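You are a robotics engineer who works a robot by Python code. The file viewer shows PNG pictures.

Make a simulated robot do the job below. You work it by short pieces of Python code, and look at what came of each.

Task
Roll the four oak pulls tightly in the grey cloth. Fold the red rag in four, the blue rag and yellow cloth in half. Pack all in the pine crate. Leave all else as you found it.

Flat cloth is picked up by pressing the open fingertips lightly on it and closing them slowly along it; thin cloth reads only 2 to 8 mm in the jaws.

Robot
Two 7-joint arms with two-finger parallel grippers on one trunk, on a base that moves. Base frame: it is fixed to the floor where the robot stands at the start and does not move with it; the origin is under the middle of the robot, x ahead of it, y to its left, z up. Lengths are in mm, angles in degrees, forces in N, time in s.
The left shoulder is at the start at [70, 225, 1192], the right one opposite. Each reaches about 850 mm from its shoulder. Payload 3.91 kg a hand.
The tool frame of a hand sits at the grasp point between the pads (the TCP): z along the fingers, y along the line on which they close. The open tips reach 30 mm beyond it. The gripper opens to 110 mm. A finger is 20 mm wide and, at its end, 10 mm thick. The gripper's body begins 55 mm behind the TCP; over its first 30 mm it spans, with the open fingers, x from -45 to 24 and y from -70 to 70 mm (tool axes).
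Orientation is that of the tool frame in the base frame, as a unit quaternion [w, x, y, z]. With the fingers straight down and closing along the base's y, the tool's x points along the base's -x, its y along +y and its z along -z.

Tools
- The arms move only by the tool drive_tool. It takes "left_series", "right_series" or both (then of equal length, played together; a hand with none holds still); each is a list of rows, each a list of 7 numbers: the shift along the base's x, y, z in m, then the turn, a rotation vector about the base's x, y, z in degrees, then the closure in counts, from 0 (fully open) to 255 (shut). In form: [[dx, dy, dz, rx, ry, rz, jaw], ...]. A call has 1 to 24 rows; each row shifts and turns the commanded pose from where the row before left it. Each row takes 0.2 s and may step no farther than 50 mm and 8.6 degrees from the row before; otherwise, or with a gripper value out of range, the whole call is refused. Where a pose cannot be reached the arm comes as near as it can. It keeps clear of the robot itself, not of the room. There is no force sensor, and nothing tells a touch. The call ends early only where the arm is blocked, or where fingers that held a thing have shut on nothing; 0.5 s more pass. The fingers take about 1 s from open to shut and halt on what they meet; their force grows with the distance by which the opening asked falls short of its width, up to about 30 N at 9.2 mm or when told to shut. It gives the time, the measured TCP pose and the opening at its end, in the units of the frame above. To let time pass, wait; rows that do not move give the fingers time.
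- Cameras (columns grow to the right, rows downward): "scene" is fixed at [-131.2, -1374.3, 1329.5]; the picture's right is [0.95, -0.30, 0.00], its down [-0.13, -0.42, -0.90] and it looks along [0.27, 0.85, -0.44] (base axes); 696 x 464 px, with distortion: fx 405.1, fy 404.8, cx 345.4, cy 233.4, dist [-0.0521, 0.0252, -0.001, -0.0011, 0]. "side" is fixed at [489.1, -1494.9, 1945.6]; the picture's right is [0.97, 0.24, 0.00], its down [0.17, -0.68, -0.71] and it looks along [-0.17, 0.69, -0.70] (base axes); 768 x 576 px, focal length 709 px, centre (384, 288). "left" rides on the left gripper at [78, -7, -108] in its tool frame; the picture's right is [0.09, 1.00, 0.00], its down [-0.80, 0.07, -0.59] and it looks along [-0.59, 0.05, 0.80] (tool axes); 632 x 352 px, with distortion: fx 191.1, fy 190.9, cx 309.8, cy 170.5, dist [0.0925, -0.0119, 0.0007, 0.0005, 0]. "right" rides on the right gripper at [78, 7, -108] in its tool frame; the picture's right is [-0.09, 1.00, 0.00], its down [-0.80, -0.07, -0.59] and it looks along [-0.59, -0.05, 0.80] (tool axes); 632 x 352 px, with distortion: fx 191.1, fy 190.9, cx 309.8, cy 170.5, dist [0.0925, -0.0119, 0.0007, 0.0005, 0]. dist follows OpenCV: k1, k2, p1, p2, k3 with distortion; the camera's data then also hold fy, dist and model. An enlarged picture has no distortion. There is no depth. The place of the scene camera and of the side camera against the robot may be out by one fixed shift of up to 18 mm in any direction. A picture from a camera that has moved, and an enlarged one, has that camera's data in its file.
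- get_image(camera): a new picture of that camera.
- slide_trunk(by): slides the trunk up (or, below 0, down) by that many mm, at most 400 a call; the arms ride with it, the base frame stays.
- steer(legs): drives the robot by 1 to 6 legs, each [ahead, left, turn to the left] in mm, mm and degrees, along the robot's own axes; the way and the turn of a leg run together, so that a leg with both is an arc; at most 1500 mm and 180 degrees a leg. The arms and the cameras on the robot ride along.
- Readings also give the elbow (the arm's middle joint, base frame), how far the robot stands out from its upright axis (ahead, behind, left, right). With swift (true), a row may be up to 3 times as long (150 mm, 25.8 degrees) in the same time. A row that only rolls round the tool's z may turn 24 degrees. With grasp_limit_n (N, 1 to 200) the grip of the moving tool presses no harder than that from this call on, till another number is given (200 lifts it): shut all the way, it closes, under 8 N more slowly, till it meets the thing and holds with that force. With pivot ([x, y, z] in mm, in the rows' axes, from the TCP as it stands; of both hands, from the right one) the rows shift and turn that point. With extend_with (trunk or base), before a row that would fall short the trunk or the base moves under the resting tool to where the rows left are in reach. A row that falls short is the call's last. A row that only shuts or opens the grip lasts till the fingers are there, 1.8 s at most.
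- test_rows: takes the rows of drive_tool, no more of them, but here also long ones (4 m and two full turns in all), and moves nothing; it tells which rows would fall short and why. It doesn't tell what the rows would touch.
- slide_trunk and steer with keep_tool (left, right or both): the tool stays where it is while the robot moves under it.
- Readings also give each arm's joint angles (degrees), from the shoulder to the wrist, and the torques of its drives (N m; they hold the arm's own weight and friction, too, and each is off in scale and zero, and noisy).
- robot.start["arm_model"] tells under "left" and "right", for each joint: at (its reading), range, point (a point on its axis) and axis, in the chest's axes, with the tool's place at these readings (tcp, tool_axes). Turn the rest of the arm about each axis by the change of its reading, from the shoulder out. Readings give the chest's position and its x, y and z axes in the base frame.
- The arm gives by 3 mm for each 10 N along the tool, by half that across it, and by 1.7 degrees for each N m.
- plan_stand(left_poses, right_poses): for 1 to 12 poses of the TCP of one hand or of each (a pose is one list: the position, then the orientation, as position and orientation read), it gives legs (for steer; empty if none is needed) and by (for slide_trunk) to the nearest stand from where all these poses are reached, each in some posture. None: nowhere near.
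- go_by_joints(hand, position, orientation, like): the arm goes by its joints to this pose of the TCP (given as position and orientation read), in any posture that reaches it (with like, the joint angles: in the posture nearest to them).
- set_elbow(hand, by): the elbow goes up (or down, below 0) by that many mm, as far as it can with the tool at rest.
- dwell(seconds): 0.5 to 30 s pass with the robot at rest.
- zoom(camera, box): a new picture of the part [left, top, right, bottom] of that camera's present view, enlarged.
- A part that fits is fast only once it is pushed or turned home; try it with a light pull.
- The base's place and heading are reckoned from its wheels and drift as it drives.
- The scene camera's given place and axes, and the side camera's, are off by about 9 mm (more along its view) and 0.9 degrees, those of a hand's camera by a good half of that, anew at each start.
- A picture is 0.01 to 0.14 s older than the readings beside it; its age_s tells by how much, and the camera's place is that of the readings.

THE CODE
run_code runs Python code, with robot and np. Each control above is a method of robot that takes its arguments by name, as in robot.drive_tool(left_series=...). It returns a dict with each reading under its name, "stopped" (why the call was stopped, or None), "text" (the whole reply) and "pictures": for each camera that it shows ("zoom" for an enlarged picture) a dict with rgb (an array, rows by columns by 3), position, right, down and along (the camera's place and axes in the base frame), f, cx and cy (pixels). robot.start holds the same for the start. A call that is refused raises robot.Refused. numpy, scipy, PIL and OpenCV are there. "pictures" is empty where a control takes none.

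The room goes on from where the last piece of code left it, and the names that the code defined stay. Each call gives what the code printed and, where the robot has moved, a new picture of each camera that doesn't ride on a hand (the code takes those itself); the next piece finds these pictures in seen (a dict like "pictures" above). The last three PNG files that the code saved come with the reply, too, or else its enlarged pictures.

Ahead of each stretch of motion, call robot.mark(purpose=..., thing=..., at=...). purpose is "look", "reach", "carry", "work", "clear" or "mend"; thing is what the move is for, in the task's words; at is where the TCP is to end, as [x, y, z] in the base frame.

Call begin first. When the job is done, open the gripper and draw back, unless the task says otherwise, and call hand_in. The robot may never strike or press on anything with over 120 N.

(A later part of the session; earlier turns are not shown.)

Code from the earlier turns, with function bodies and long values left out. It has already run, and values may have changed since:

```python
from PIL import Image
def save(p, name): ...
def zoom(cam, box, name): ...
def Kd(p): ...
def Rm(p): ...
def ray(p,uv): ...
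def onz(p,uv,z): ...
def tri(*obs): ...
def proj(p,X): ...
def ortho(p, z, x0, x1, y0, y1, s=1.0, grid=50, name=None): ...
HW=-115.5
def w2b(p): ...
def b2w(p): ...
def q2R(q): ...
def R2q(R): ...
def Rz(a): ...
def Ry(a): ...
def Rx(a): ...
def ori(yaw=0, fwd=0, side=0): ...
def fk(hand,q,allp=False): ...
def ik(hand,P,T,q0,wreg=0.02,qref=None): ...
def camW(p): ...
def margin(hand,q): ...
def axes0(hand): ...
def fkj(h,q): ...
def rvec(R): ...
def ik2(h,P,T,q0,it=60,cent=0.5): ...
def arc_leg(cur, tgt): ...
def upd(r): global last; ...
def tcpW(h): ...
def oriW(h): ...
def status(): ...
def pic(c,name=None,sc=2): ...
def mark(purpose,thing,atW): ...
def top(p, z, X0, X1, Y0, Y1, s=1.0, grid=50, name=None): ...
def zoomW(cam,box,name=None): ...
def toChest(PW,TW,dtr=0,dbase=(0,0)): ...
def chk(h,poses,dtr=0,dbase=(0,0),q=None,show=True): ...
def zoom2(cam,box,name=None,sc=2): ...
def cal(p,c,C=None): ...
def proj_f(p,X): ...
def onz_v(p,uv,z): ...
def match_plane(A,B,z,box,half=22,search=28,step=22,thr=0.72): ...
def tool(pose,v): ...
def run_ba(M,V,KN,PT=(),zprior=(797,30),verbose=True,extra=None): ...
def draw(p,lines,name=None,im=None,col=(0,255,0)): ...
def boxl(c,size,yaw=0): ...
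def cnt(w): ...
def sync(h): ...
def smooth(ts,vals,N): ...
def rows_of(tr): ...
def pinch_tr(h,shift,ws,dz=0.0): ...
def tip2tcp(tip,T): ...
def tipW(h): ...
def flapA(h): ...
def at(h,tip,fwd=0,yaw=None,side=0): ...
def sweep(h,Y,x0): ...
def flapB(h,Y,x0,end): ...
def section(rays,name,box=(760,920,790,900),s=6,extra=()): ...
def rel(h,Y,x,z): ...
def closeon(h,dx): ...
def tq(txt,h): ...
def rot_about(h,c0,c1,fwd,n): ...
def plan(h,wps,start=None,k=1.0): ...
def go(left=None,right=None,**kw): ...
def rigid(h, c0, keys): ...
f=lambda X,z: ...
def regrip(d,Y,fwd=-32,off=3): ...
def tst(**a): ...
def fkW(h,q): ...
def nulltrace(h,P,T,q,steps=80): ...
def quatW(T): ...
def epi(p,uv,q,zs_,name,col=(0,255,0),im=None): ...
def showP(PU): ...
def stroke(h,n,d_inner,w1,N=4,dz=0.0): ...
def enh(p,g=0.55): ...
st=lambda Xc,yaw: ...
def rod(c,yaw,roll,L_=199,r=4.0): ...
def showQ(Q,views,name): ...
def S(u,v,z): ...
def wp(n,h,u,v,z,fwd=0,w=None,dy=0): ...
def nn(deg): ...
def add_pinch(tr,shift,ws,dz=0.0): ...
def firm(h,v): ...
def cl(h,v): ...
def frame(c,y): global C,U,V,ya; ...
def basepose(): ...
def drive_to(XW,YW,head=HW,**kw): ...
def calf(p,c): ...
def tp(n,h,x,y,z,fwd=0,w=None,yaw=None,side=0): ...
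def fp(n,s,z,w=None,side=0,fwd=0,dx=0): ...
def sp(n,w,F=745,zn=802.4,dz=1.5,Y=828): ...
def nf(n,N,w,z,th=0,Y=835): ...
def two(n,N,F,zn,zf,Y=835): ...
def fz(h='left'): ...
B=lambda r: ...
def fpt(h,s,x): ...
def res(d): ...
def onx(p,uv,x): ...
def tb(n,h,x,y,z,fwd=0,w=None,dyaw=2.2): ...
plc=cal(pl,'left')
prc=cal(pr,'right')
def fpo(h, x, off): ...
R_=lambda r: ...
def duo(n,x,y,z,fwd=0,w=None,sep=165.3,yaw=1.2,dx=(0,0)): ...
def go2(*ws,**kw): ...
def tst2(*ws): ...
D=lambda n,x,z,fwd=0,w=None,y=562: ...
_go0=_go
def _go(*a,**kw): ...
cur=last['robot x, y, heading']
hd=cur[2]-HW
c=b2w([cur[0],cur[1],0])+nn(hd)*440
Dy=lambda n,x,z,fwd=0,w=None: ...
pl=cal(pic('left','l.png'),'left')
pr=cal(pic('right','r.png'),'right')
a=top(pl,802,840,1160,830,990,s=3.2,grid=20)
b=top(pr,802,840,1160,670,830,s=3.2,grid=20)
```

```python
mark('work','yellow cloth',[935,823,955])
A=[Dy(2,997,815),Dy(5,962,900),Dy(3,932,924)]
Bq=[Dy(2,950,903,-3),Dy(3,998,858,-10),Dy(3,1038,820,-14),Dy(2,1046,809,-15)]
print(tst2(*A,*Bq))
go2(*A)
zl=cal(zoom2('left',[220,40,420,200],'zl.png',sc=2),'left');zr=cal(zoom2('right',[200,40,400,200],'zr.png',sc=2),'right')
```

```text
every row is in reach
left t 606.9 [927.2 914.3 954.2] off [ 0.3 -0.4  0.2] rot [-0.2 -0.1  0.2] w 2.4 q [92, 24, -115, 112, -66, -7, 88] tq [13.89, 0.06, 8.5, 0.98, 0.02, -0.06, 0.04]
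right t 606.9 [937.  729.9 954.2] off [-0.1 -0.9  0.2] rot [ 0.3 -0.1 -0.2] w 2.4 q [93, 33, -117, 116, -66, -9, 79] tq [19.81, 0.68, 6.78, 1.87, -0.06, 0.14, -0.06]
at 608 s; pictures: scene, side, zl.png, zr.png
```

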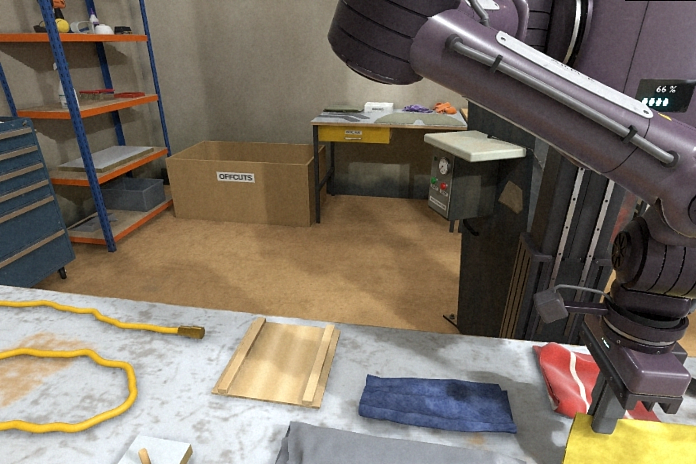

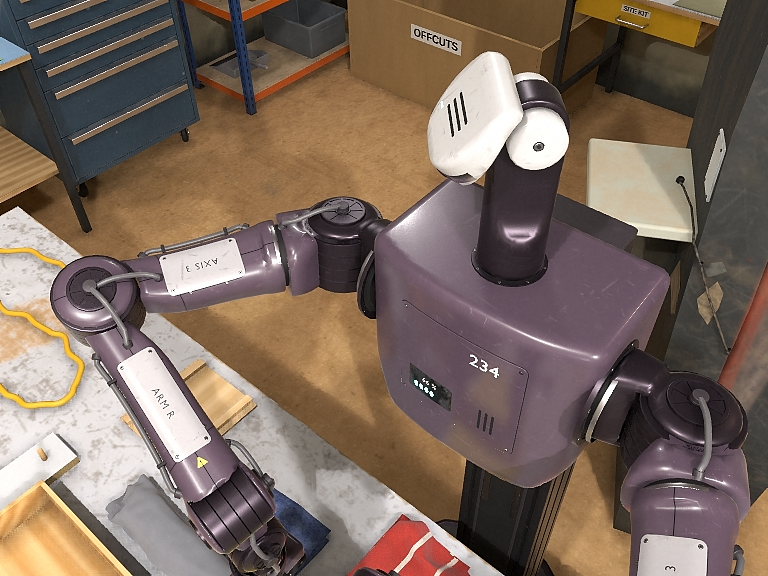

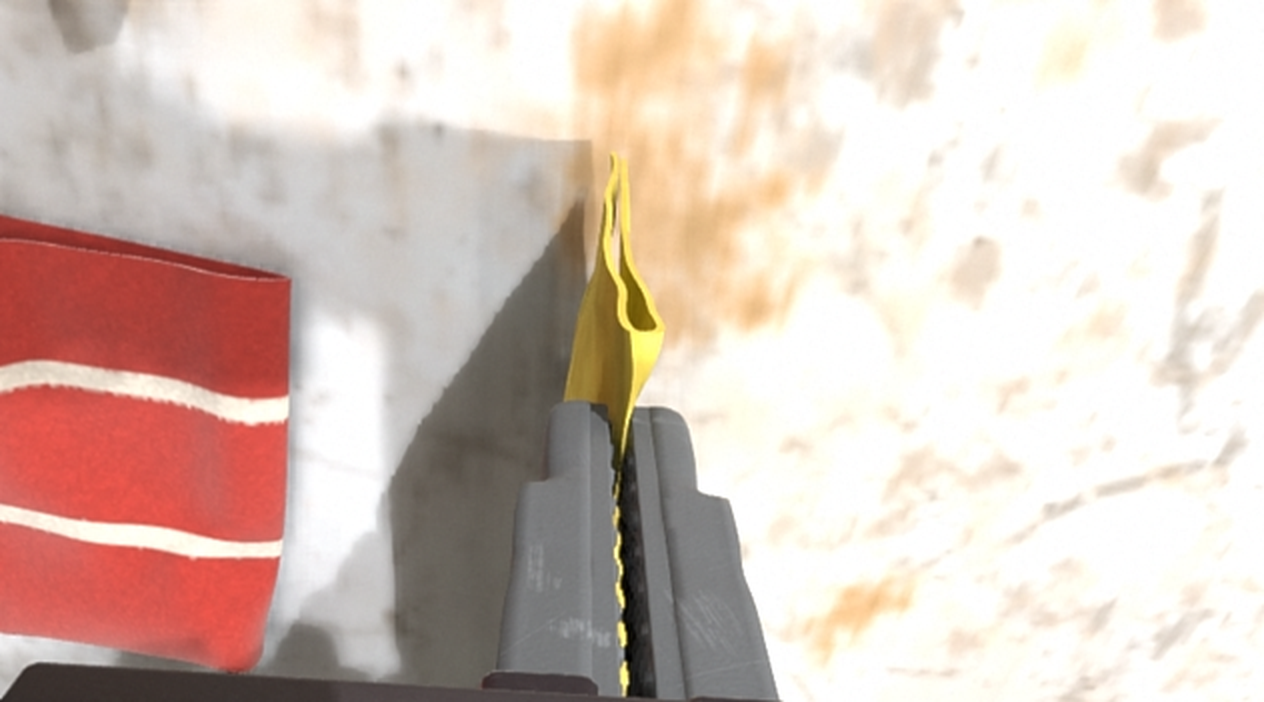

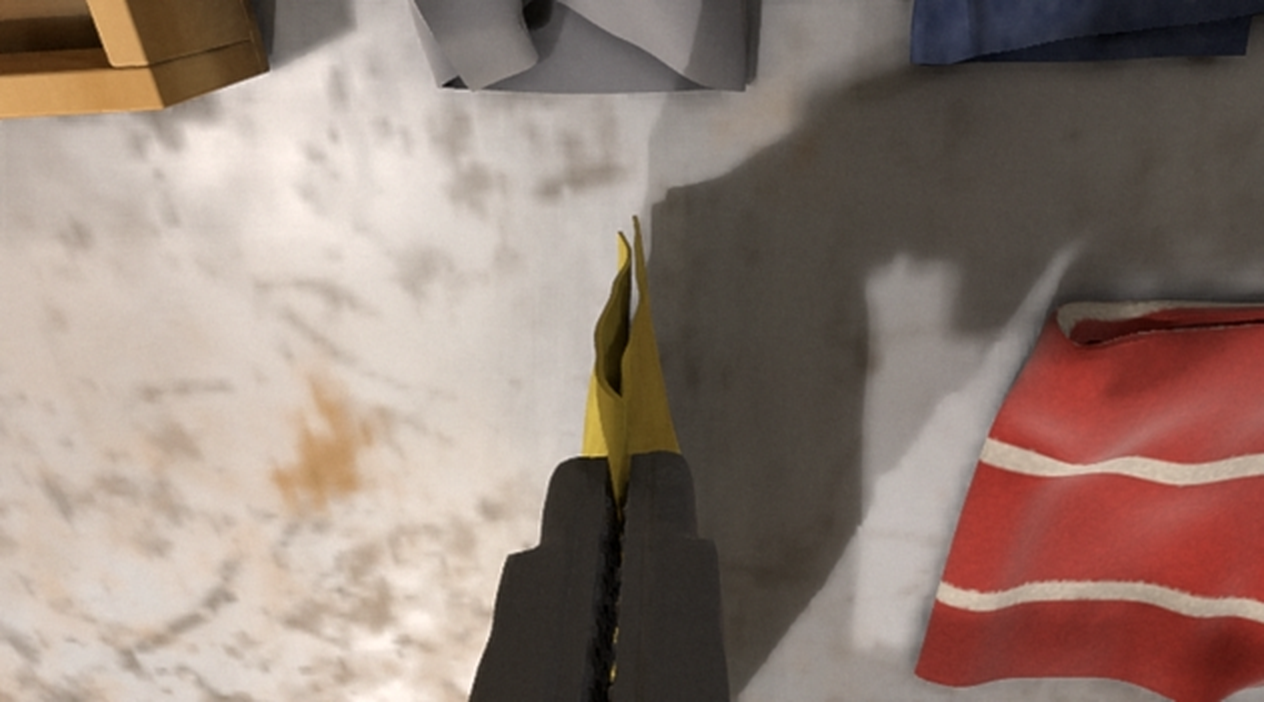

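```python
mark('work','yellow cloth',[1054,829,838])
go2(*Bq)
mark('clear','yellow cloth',[1030,829,920])
go2(Dy(2,1046,811,-15,24),Dy(1,1048,816,-15,30),Dy(4,1040,890,-4,40))
pl=cal(pic('left','l.png'),'left');pr=cal(pic('right','r.png'),'right')
a=top(pl,804,900,1120,830,990,s=3.6,grid=20);b=top(pr,804,900,1120,670,830,s=3.6,grid=20)
Image.fromarray(np.hstack([a,b])).save('t.png');print(tipW('left'),tipW('right'))
```

```text
left t 610.4 [1049.1  920.8  838.3] off [ 0.5 -0.8  0.3] rot [-0.1 -0.   0.1] w 2.4 q [77, 3, -123, 52, -64, 22, 55] tq [19.65, -0.16, 6.65, -1.42, -0.37, 0.18, 0.14]
right t 610.4 [1059.9  737.6  837.8] off [ 1.  -0.  -0.2] rot [ 0.1  0.  -0. ] w 2.4 q [78, 8, -123, 53, -64, 21, 48] tq [25.72, 0.39, 4.91, -1.54, -0.47, 0.2, 0.01]
left t 618.1 [1037.3  920.2  920.2] off [ 0.3 -0.7  0.3] rot [ 0.2 -0.2  0.1] w 40.0 q [89, 16, -117, 82, -64, 6, 69] tq [18.44, 0.54, 8.51, -0.53, -0.04, -0.09, 0.09]
right t 618.1 [1048.1  736.3  919.9] off [ 0.9 -0.7 -0. ] rot [-0.1 -0.2 -0.1] w 40.8 q [89, 22, -118, 84, -64, 5, 61] tq [24.61, -0.03, 6.76, -0.74, -0.11, 0.15, -0.07]
[1035.31071285  920.19227683  890.26525957] [1046.12992091  736.11667504  889.96755668]
at 618 s; pictures: scene, side, l.png, r.png, t.png
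```

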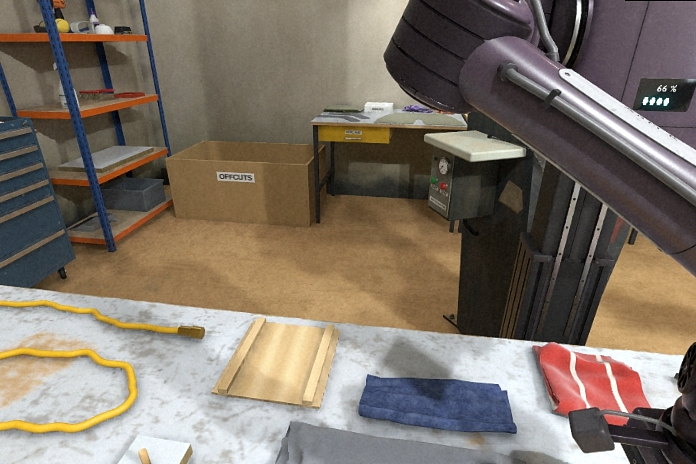

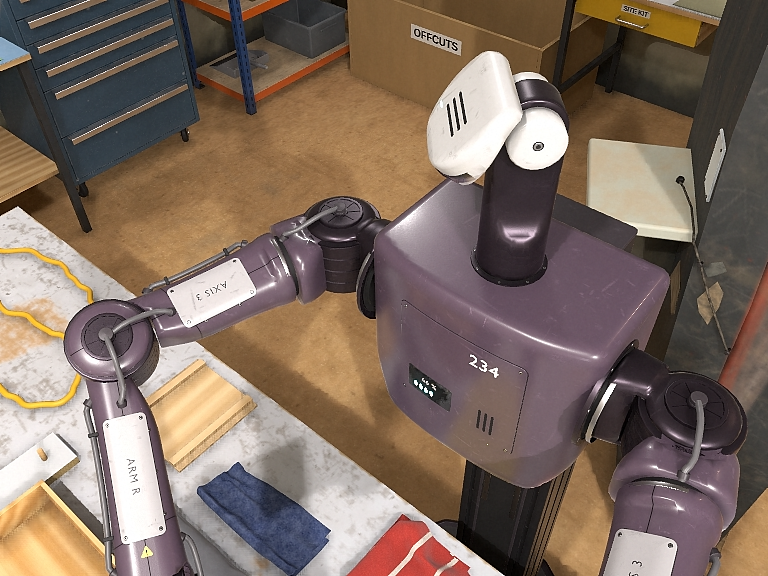

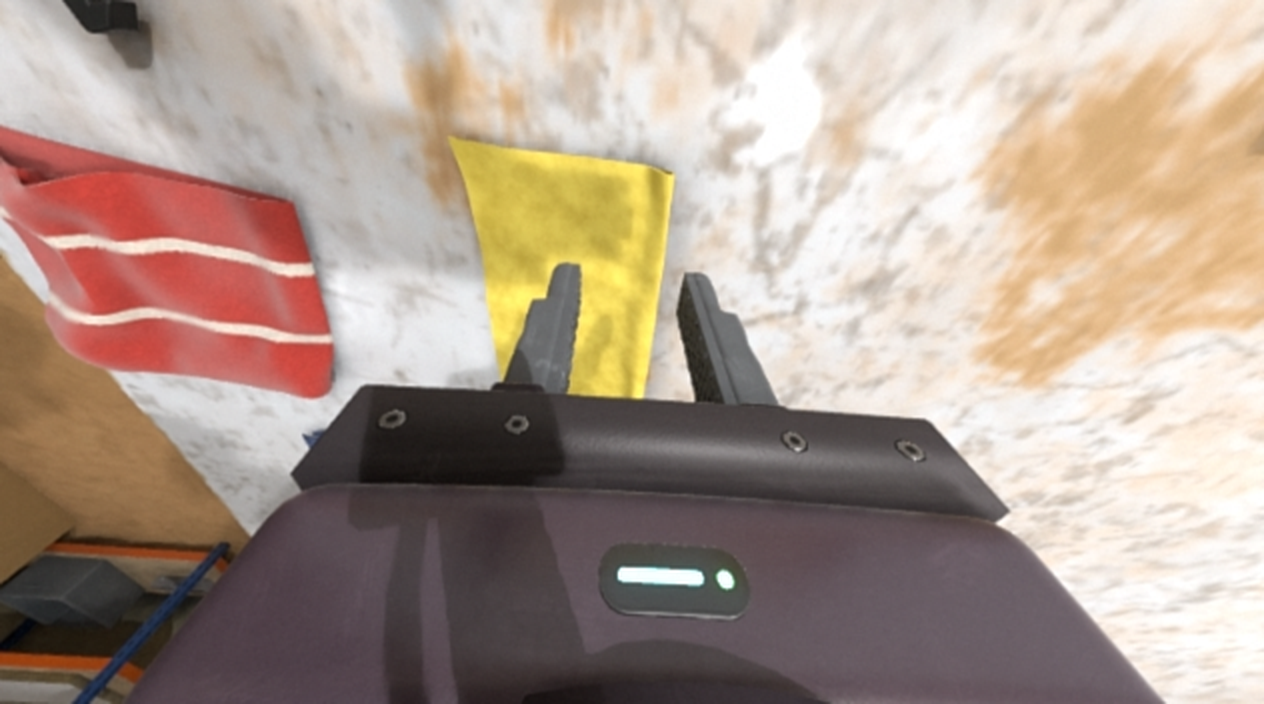

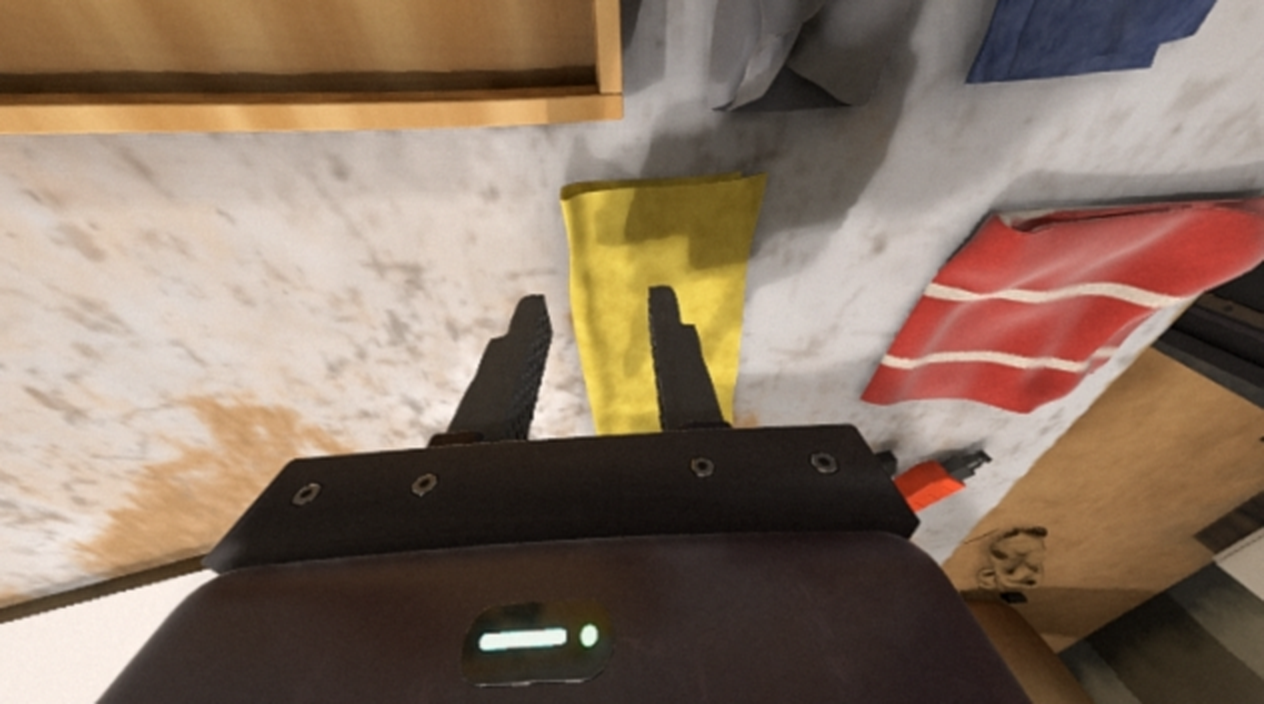

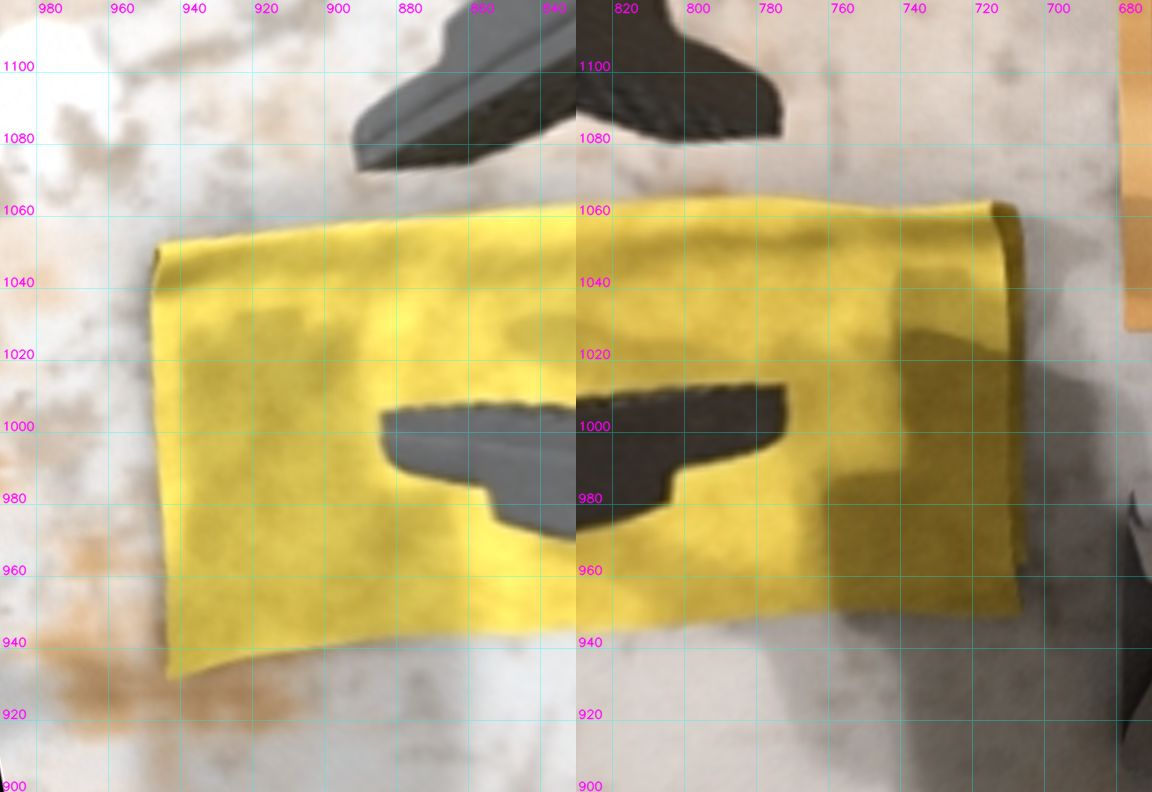

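```python
Image.fromarray(plc['rgb'][60:230,320:530]).resize((1260,1020),Image.LANCZOS).save('a.png')
Image.fromarray(prc['rgb'][0:170,60:300]).resize((1440,1020),Image.LANCZOS).save('b.png')
zr=cal(zoom2('right',[290,0,470,100],'zr.png',sc=2),'right')
```

```text
at 618 s; pictures: a.png, b.png, zr.png
```

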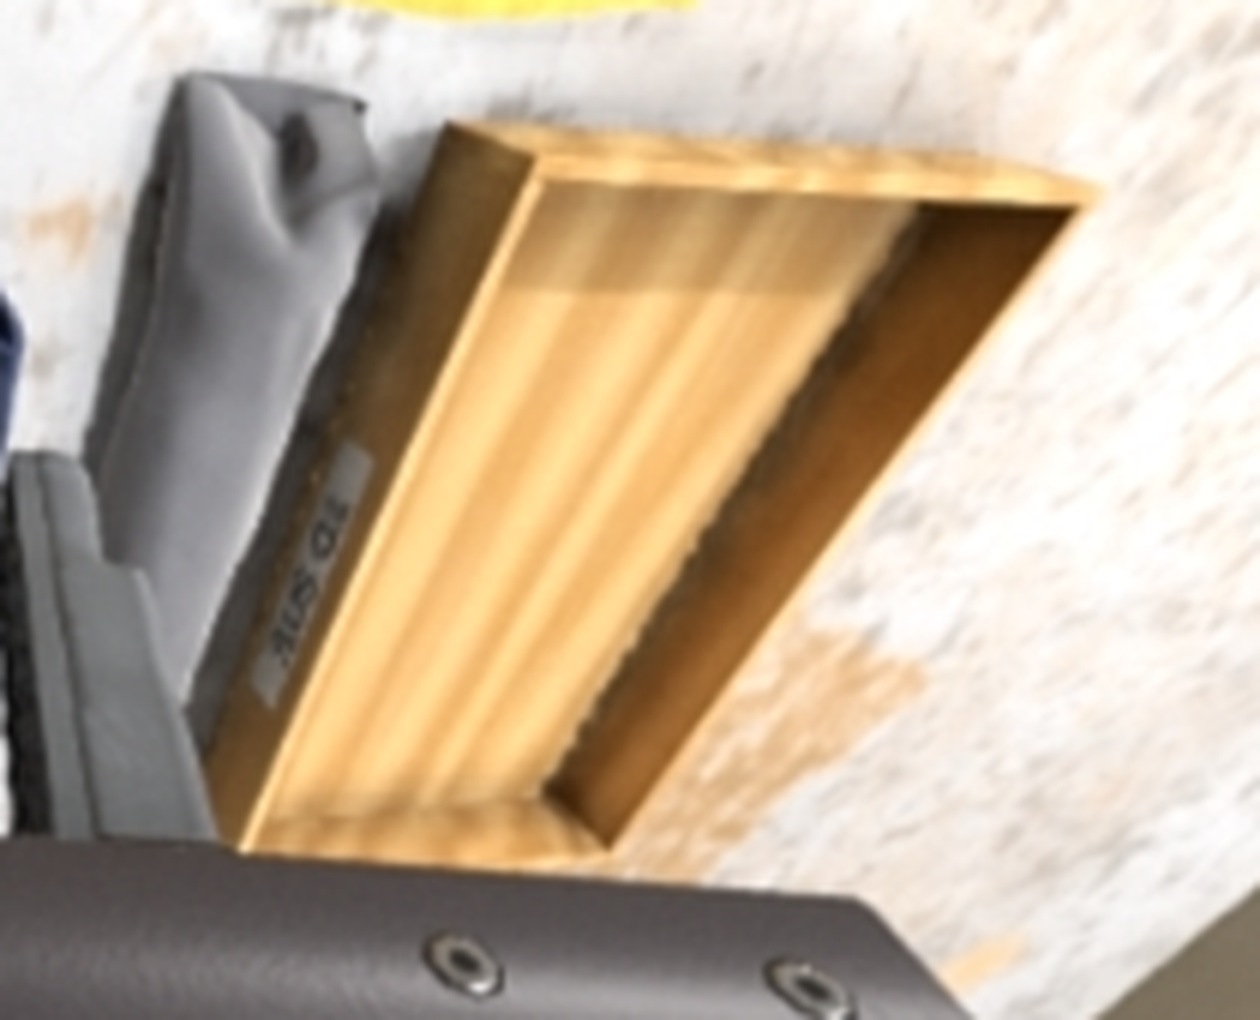

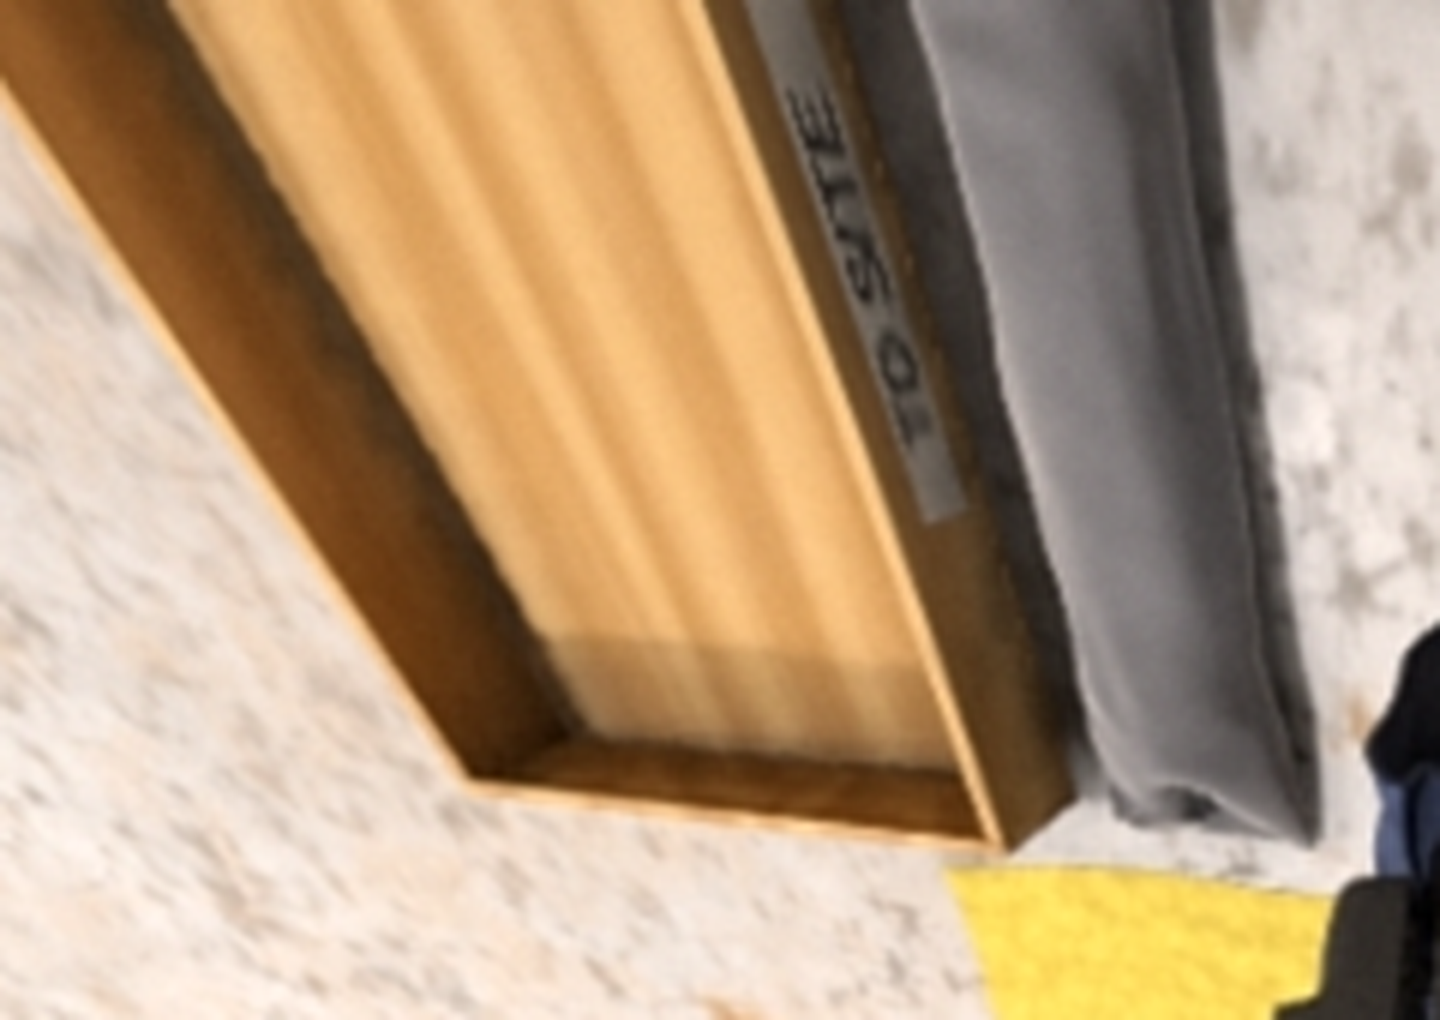

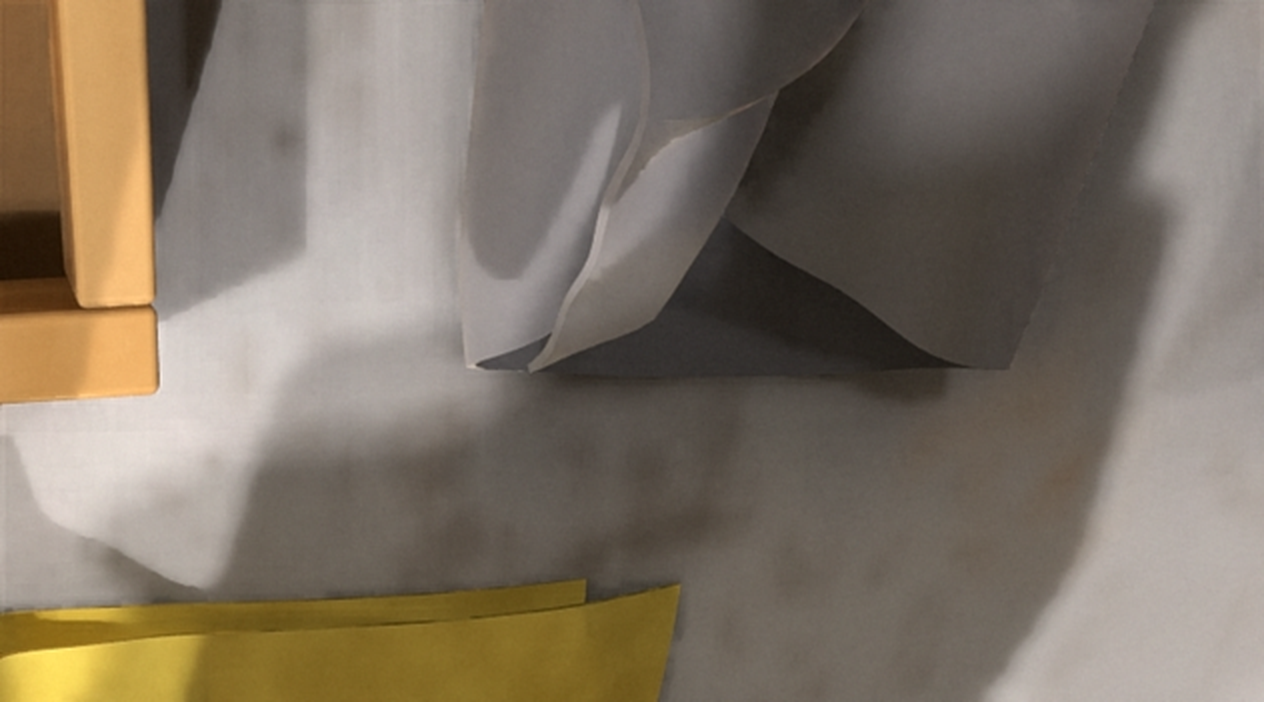

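```python
A_=lambda u,v:(320+(u+.5)/6-.5,60+(v+.5)/6-.5);B_=lambda u,v:(60+(u+.5)/6-.5,(v+.5)/6-.5)
print('rim NL outer',R_(tri((plc,A_(533,157)),(prc,B_(1003,850)))),'with new',R_(tri((prc,B_(1003,850)),(zr,(159,393)))))
print('rim FL outer',R_(tri((plc,A_(1103,188)),(prc,B_(462,792)))))
print('rim FL inner',R_(tri((plc,A_(1075,207)),(prc,B_(470,778)))))
print('foot NL',R_(tri((plc,A_(448,122)),(prc,B_(1078,797)))))
for zf in(806,810,814): print(zf,'floor FL',np.round(onz(prc,B_(585,735),zf)),'floor FR',np.round(onz(plc,A_(542,795),zf)))
for zz in(856,860,864,868): print(zz,'rim FR inner',np.round(onz(plc,A_(610,848),zz)),'NR',np.round(onz(plc,A_(250,850),zz)),'now NL outer',np.round(onz(zr,(159,393),zz)),'inner',np.round(onz(zr,(77,306),zz)))
for dtr in(0,-100,-160):
  for X in(1200,1250):
    print('dtr',dtr,'X',X)
    chk('left',[at('left',np.array([1000,834+63.,900]),0),at('left',np.array([X-60,834+63.,880]),0),at('left',np.array([X-60,834+63.,812]),0)],dtr=dtr)
```

```text
rim NL outer (array([1037.3,  672. ,  854.3]), array([0.5, 0.5])) with new (array([1032.8,  670.4,  859.5]), array([1.6, 1.6]))
rim FL outer (array([1322.5,  678.5,  858.2]), array([0.4, 0.4]))
rim FL inner (array([1313.9,  670.5,  858. ]), array([0.3, 0.3]))
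foot NL (array([1035.4,  671.9,  798.9]), array([1.6, 1.6]))
806 floor FL [1303.  668.  806.] floor FR [1315.  270.  806.]
810 floor FL [1297.  666.  810.] floor FR [1309.  274.  810.]
814 floor FL [1292.  664.  814.] floor FR [1304.  279.  814.]
856 rim FR inner [1328.  269.  856.] NR [1053.  294.  856.] now NL outer [1032.  672.  856.] inner [1040.  664.  856.]
860 rim FR inner [1321.  274.  860.] NR [1049.  299.  860.] now NL outer [1032.  672.  860.] inner [1040.  664.  860.]
864 rim FR inner [1315.  279.  864.] NR [1045.  303.  864.] now NL outer [1032.  671.  864.] inner [1040.  664.  864.]
868 rim FR inner [1308.  283.  868.] NR [1042.  308.  868.] now NL outer [1033.  671.  868.] inner [1040.  663.  868.]
dtr 0 X 1200
left [1000.  897.  930.] err 0 worst 0 margin 16 [  86.   18. -111.   92.  -68.   -5.   72.] elbow [357. 302. -29.]
left [1140.  897.  910.] err 0 worst 0 margin 14 [  80.   -0. -109.   43.  -70.    6.   44.] elbow [360. 209. -60.]
left [1140.  897.  842.] err 0 worst 0 margin 12 [  69.  -11. -107.   18.  -66.    5.   31.] elbow [ 336.  154. -111.]
dtr 0 X 1250
left [1000.  897.  930.] err 0 worst 0 margin 16 [  86.   18. -111.   92.  -68.   -5.   72.] elbow [357. 302. -29.]
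left [1190.  897.  910.] err 23 worst 23 margin 0 [  80.  -17. -147.   20.  -51.   45.   57.] elbow [344. 132. -67.]
left [1190.  897.  842.] err 248 worst 248 margin 0 [  71.  -18. -147.   12.  -24.   57.   82.] elbow [ 328.  125. -106.]
dtr -100 X 1200
left [1000.  897.  930.] err 0 worst 0 margin 15 [ 104.   18. -114.  101.  -69.    9.   80.] elbow [350. 306.  61.]
left [1140.  897.  910.] err 0 worst 0 margin 14 [  96.    4. -117.   59.  -70.   18.   55.] elbow [366. 229.  24.]
left [1140.  897.  842.] err 0 worst 0 margin 14 [  85.    2. -111.   49.  -70.   10.   48.] elbow [365. 219. -34.]
dtr -100 X 1250
left [1000.  897.  930.] err 0 worst 0 margin 15 [ 104.   18. -114.  101.  -69.    9.   80.] elbow [350. 306.  61.]
left [1190.  897.  910.] err 0 worst 0 margin 13 [  92.  -10. -127.   31.  -71.   32.   44.] elbow [359. 161.  -0.]
left [1190.  897.  842.] err 0 worst 0 margin 7 [  84.  -14. -140.   24.  -59.   40.   51.] elbow [352. 142. -42.]
dtr -160 X 1200
left [1000.  897.  930.] err 0 worst 0 margin 15 [ 114.   19. -114.  104.  -69.   18.   83.] elbow [335. 307. 110.]
left [1140.  897.  910.] err 0 worst 0 margin 13 [ 105.    4. -120.   63.  -71.   26.   58.] elbow [359. 231.  71.]
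left [1140.  897.  842.] err 0 worst 0 margin 13 [  95.    4. -116.   58.  -71.   17.   54.] elbow [367. 229.  17.]
dtr -160 X 1250
left [1000.  897.  930.] err 0 worst 0 margin 15 [ 114.   19. -114.  104.  -69.   18.   83.] elbow [335. 307. 110.]
left [1190.  897.  910.] err 0 worst 0 margin 12 [ 101.   -8. -129.   38.  -72.   38.   47.] elbow [358. 170.  44.]
left [1190.  897.  842.] err 0 worst 0 margin 13 [  91.  -10. -128.   30.  -70.   33.   45.] elbow [359. 159.  -4.]
at 618 s; pictures: none, as the robot has not moved
```

```python
mark('reach','yellow cloth',[1048,828,832])
E=lambda n,x,y,z,fwd=0,w=None,yaw=2.2: duo(n,x,y,z,fwd,w,sep=184,yaw=yaw)
go2(E(4,1048,828.5,820,0,32),E(2,1048,828.5,804,0,32),E(1,1048,828.5,800.7,0,32),E(1,1048,828.5,800.7,0,32),E(6,1048,828.5,800.7,0,5),E(1,1048,828.5,800.7,0,0.4),E(2,1048,828.5,800.7,0,0.4))
zl=cal(zoom2('left',[220,40,420,200],'zl.png',sc=2),'left');zr=cal(zoom2('right',[200,40,400,200],'zr.png',sc=2),'right')
print(tipW('left'),tipW('right'))
```

```text
left t 632.7 [1045.7  919.3  832.4] off [ 1.2 -1.1  1.7] rot [-0.3 -0.3 -0.1] w 2.4 q [79, 11, -123, 72, -53, 0, 64] tq [16.81, 0.46, 6.71, -0.85, -0.29, -0.14, 0.05]
right t 632.7 [1052.3  737.9  833.1] off [0.8 1.4 2.4] rot [ 0.3 -0.4  0.3] w 3.2 q [80, 18, -122, 75, -53, -2, 58] tq [20.36, 1.07, 3.91, -1.02, -0.39, -0.31, -0.04]
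[1045.84069547  919.18779495  802.40078026] [1052.53175491  738.09805048  803.10119997]
at 633 s; pictures: scene, side, zl.png, zr.png
```

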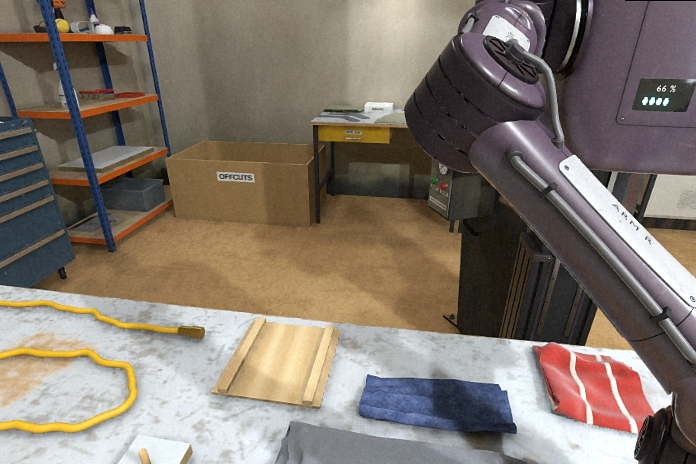

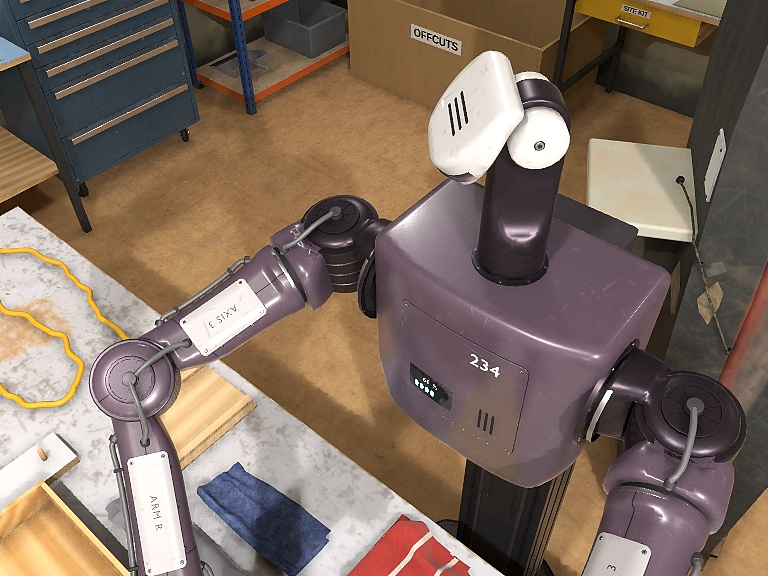

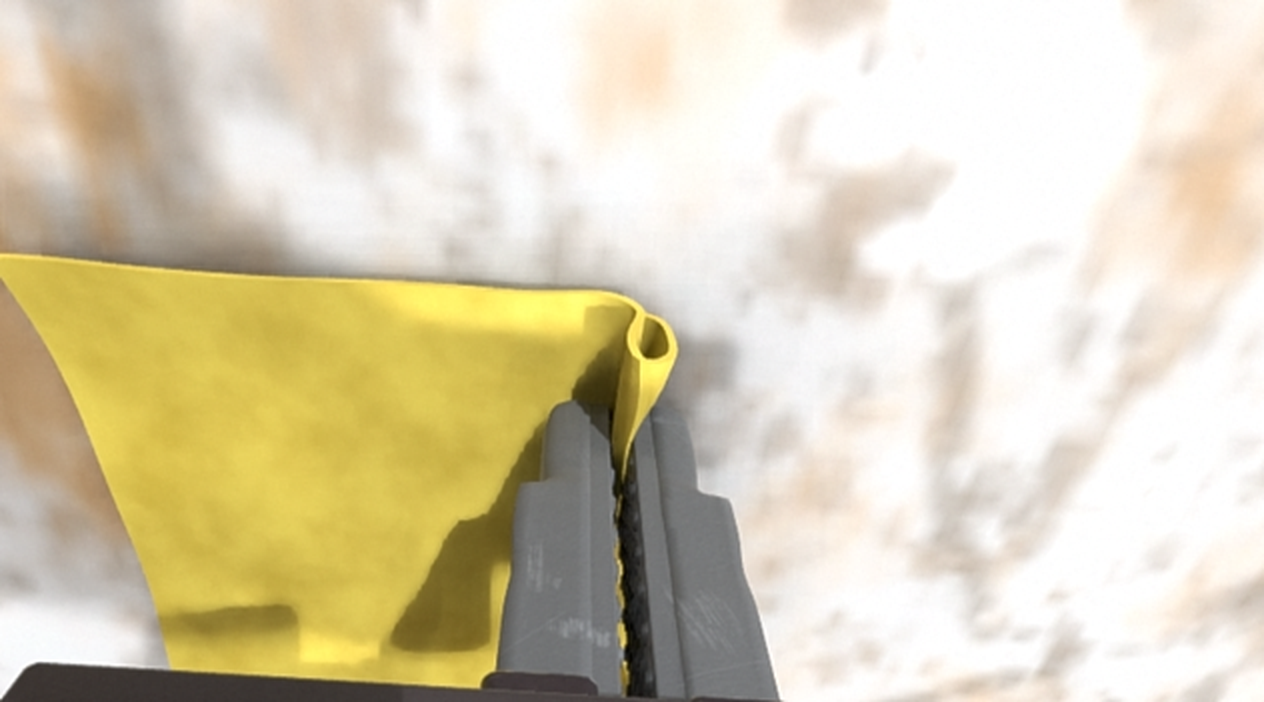

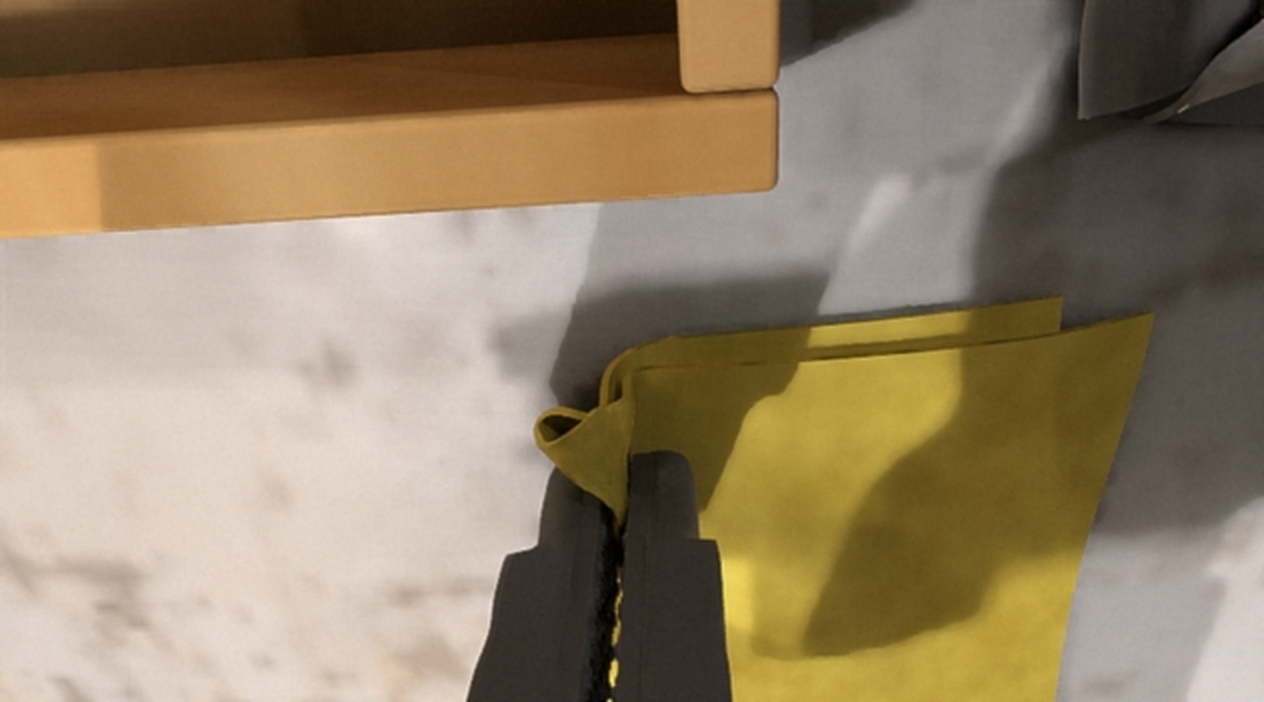

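```python
mark('carry','yellow cloth',[1005,828,1015])
go2(E(2,1046,828.5,816),E(4,1005,828.5,905,4),E(4,1008,828.5,985,12))
zl=cal(zoom2('left',[220,40,420,200],'zl.png',sc=2),'left');zr=cal(zoom2('right',[200,40,400,200],'zr.png',sc=2),'right')
b0=b2w([*last['robot x, y, heading'][:2],0])
for XB,YB in((580,430),):
    db=(XB-b0[0],YB-b0[1]);print('base',XB,YB)
    for h,Y in(('left',490),('right',306)):
        chk(h,[at(h,np.array([1290,Y,930.]),30),at(h,np.array([1190,Y,815.]),18)],dbase=db)
    for h,Y in(('left',643),('right',480)):
        chk(h,[at(h,np.array([865,Y,860.]),0),at(h,np.array([865,Y,802.]),0)],dbase=db)
    chk('left',[at('left',np.array([812,812,860.]),0),at('left',np.array([812,812,802.]),0),at('left',np.array([900,750,1020.]),10),at('left',np.array([1330,585,1000.]),35),at('left',np.array([1180,585,820.]),15)],dbase=db)
```

```text
left t 635.2 [ 998.4  919.4 1014.1] off [ 0.1 -0.8 -0.2] rot [-0.1 -0.1  0.1] w 2.4 q [101, 25, -113, 112, -68, -10, 86] tq [16.44, 1.4, 8.24, -1.04, -0.7, -0.2, 0.0]
right t 635.2 [1006.   735.9 1014.1] off [ 0.7 -0.5 -0.2] rot [ 0.2 -0.  -0.2] w 2.8 q [101, 34, -114, 115, -68, -11, 79] tq [20.14, 1.13, 6.94, -0.81, -0.6, -0.34, -0.1]
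base 580 430
left [1275.  490.  956.] err 0 worst 0 margin 28 [ 77.   5. -97.  47. -51. -22.  34.] elbow [359. 237. -69.]
left [1181.  490.  844.] err 0 worst 0 margin 31 [ 59.   8. -81.  49. -53. -34.  23.] elbow [ 325.  251. -152.]
right [1275.  306.  956.] err 0 worst 0 margin 34 [ 76.  23. -95.  60. -50. -23.  32.] elbow [ 342. -322.  -67.]
right [1181.  306.  844.] err 0 worst 0 margin 31 [ 58.  25. -82.  62. -53. -31.  25.] elbow [ 307. -329. -144.]
left [865. 643. 890.] err 0 worst 0 margin 19 [  69.   57. -108.  123.  -65.  -29.   60.] elbow [233. 468. -71.]
left [865. 643. 832.] err 0 worst 0 margin 23 [ 49.  55. -94. 113. -61. -36.  48.] elbow [ 206.  463. -125.]
right [865. 480. 890.] err 0 worst 0 margin 15 [  77.    2. -114.  102.  -69.  -18.  101.] elbow [ 357. -216.  -74.]
right [865. 480. 832.] err 0 worst 0 margin 15 [  63.    5. -110.   92.  -69.  -28.   88.] elbow [ 331. -228. -141.]
left [812. 812. 890.] err 0 worst 0 margin 20 [ 54.  93. -99. 124. -50. -22.  21.] elbow [ 66. 529.  -4.]
left [812. 812. 832.] err 0 worst 0 margin 29 [ 29.  86. -81. 115. -41. -24.  17.] elbow [ 90. 525. -37.]
left [ 895.  750. 1050.] err 0 worst 0 margin 4 [ 45.  90. -51. 140. -80. -12.  48.] elbow [ 88. 528.  -4.]
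left [1313.  585. 1025.] err 0 worst 0 margin 33 [ 79.  20. -87.  54. -51. -25.  23.] elbow [351. 310. -53.]
left [1172.  585.  849.] err 0 worst 0 margin 27 [ 59.  22. -81.  59. -57. -29.  22.] elbow [ 314.  322. -142.]
at 637 s; pictures: scene, side, zl.png, zr.png
```

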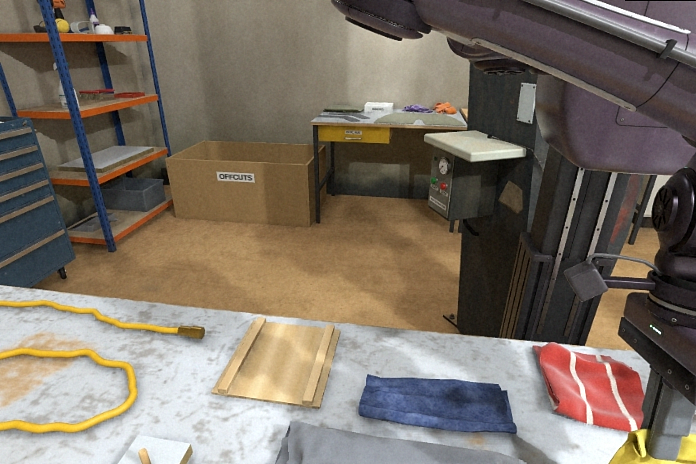

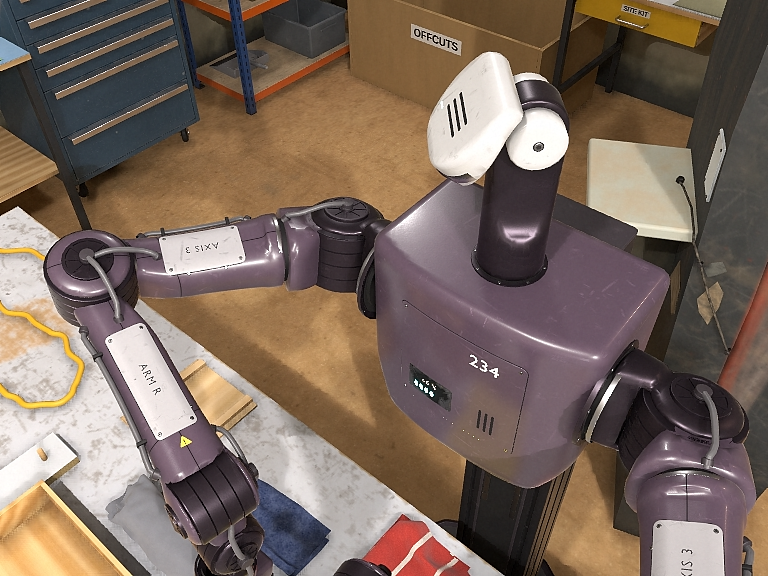

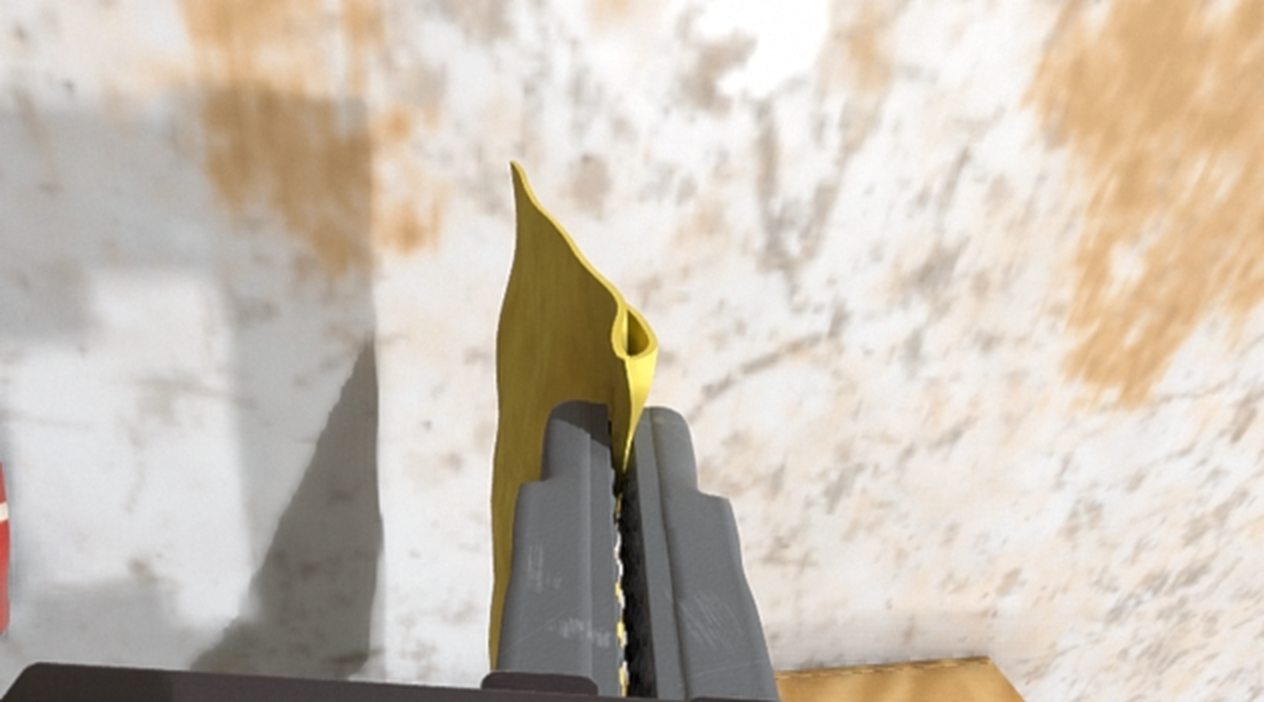

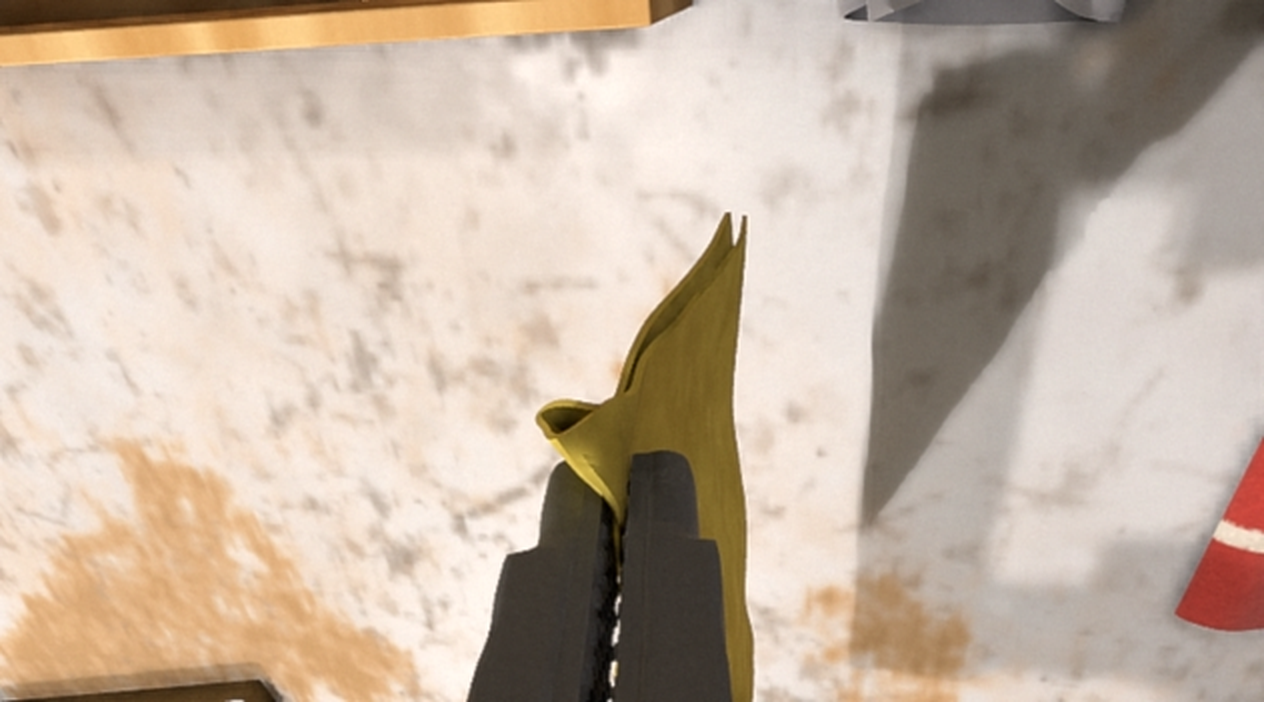

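```python
mark('carry','yellow cloth',[1018,445,1015])
drive_to(575,450,HW+1.5)
pl=cal(pic('left','l.png'),'left');pr=cal(pic('right','r.png'),'right')
a=top(pl,859,1000,1350,450,720,s=2.6,grid=25);b=top(pr,859,1000,1350,230,450,s=2.6,grid=25)
Image.fromarray(np.hstack([a,b])).save('t.png');print(tipW('left'),tipW('right'))
```

```text
leg [ 4.100e+00 -3.842e+02 -1.000e-01]
t 639.8 stopped None baseW [577.3 463.7] head -113.5 chest z 1332.3
left [1014.4  549.2 1014.2] z [ 0.207  0.008 -0.978] y [0.977 0.041 0.207] w 2.4 q [100.9, 25.2, -113.3, 111.9, -68.1, -9.9, 85.7]
right [1022.2  365.5 1014. ] z [ 0.208  0.01  -0.978] y [-0.977 -0.035 -0.209] w 2.8 q [100.8, 33.4, -113.8, 114.9, -67.8, -11.2, 79.1]
[1020.59008662  549.45288548  984.85127182] [1028.48615006  365.7922721   984.66021715]
at 640 s; pictures: scene, side, l.png, r.png, t.png
```

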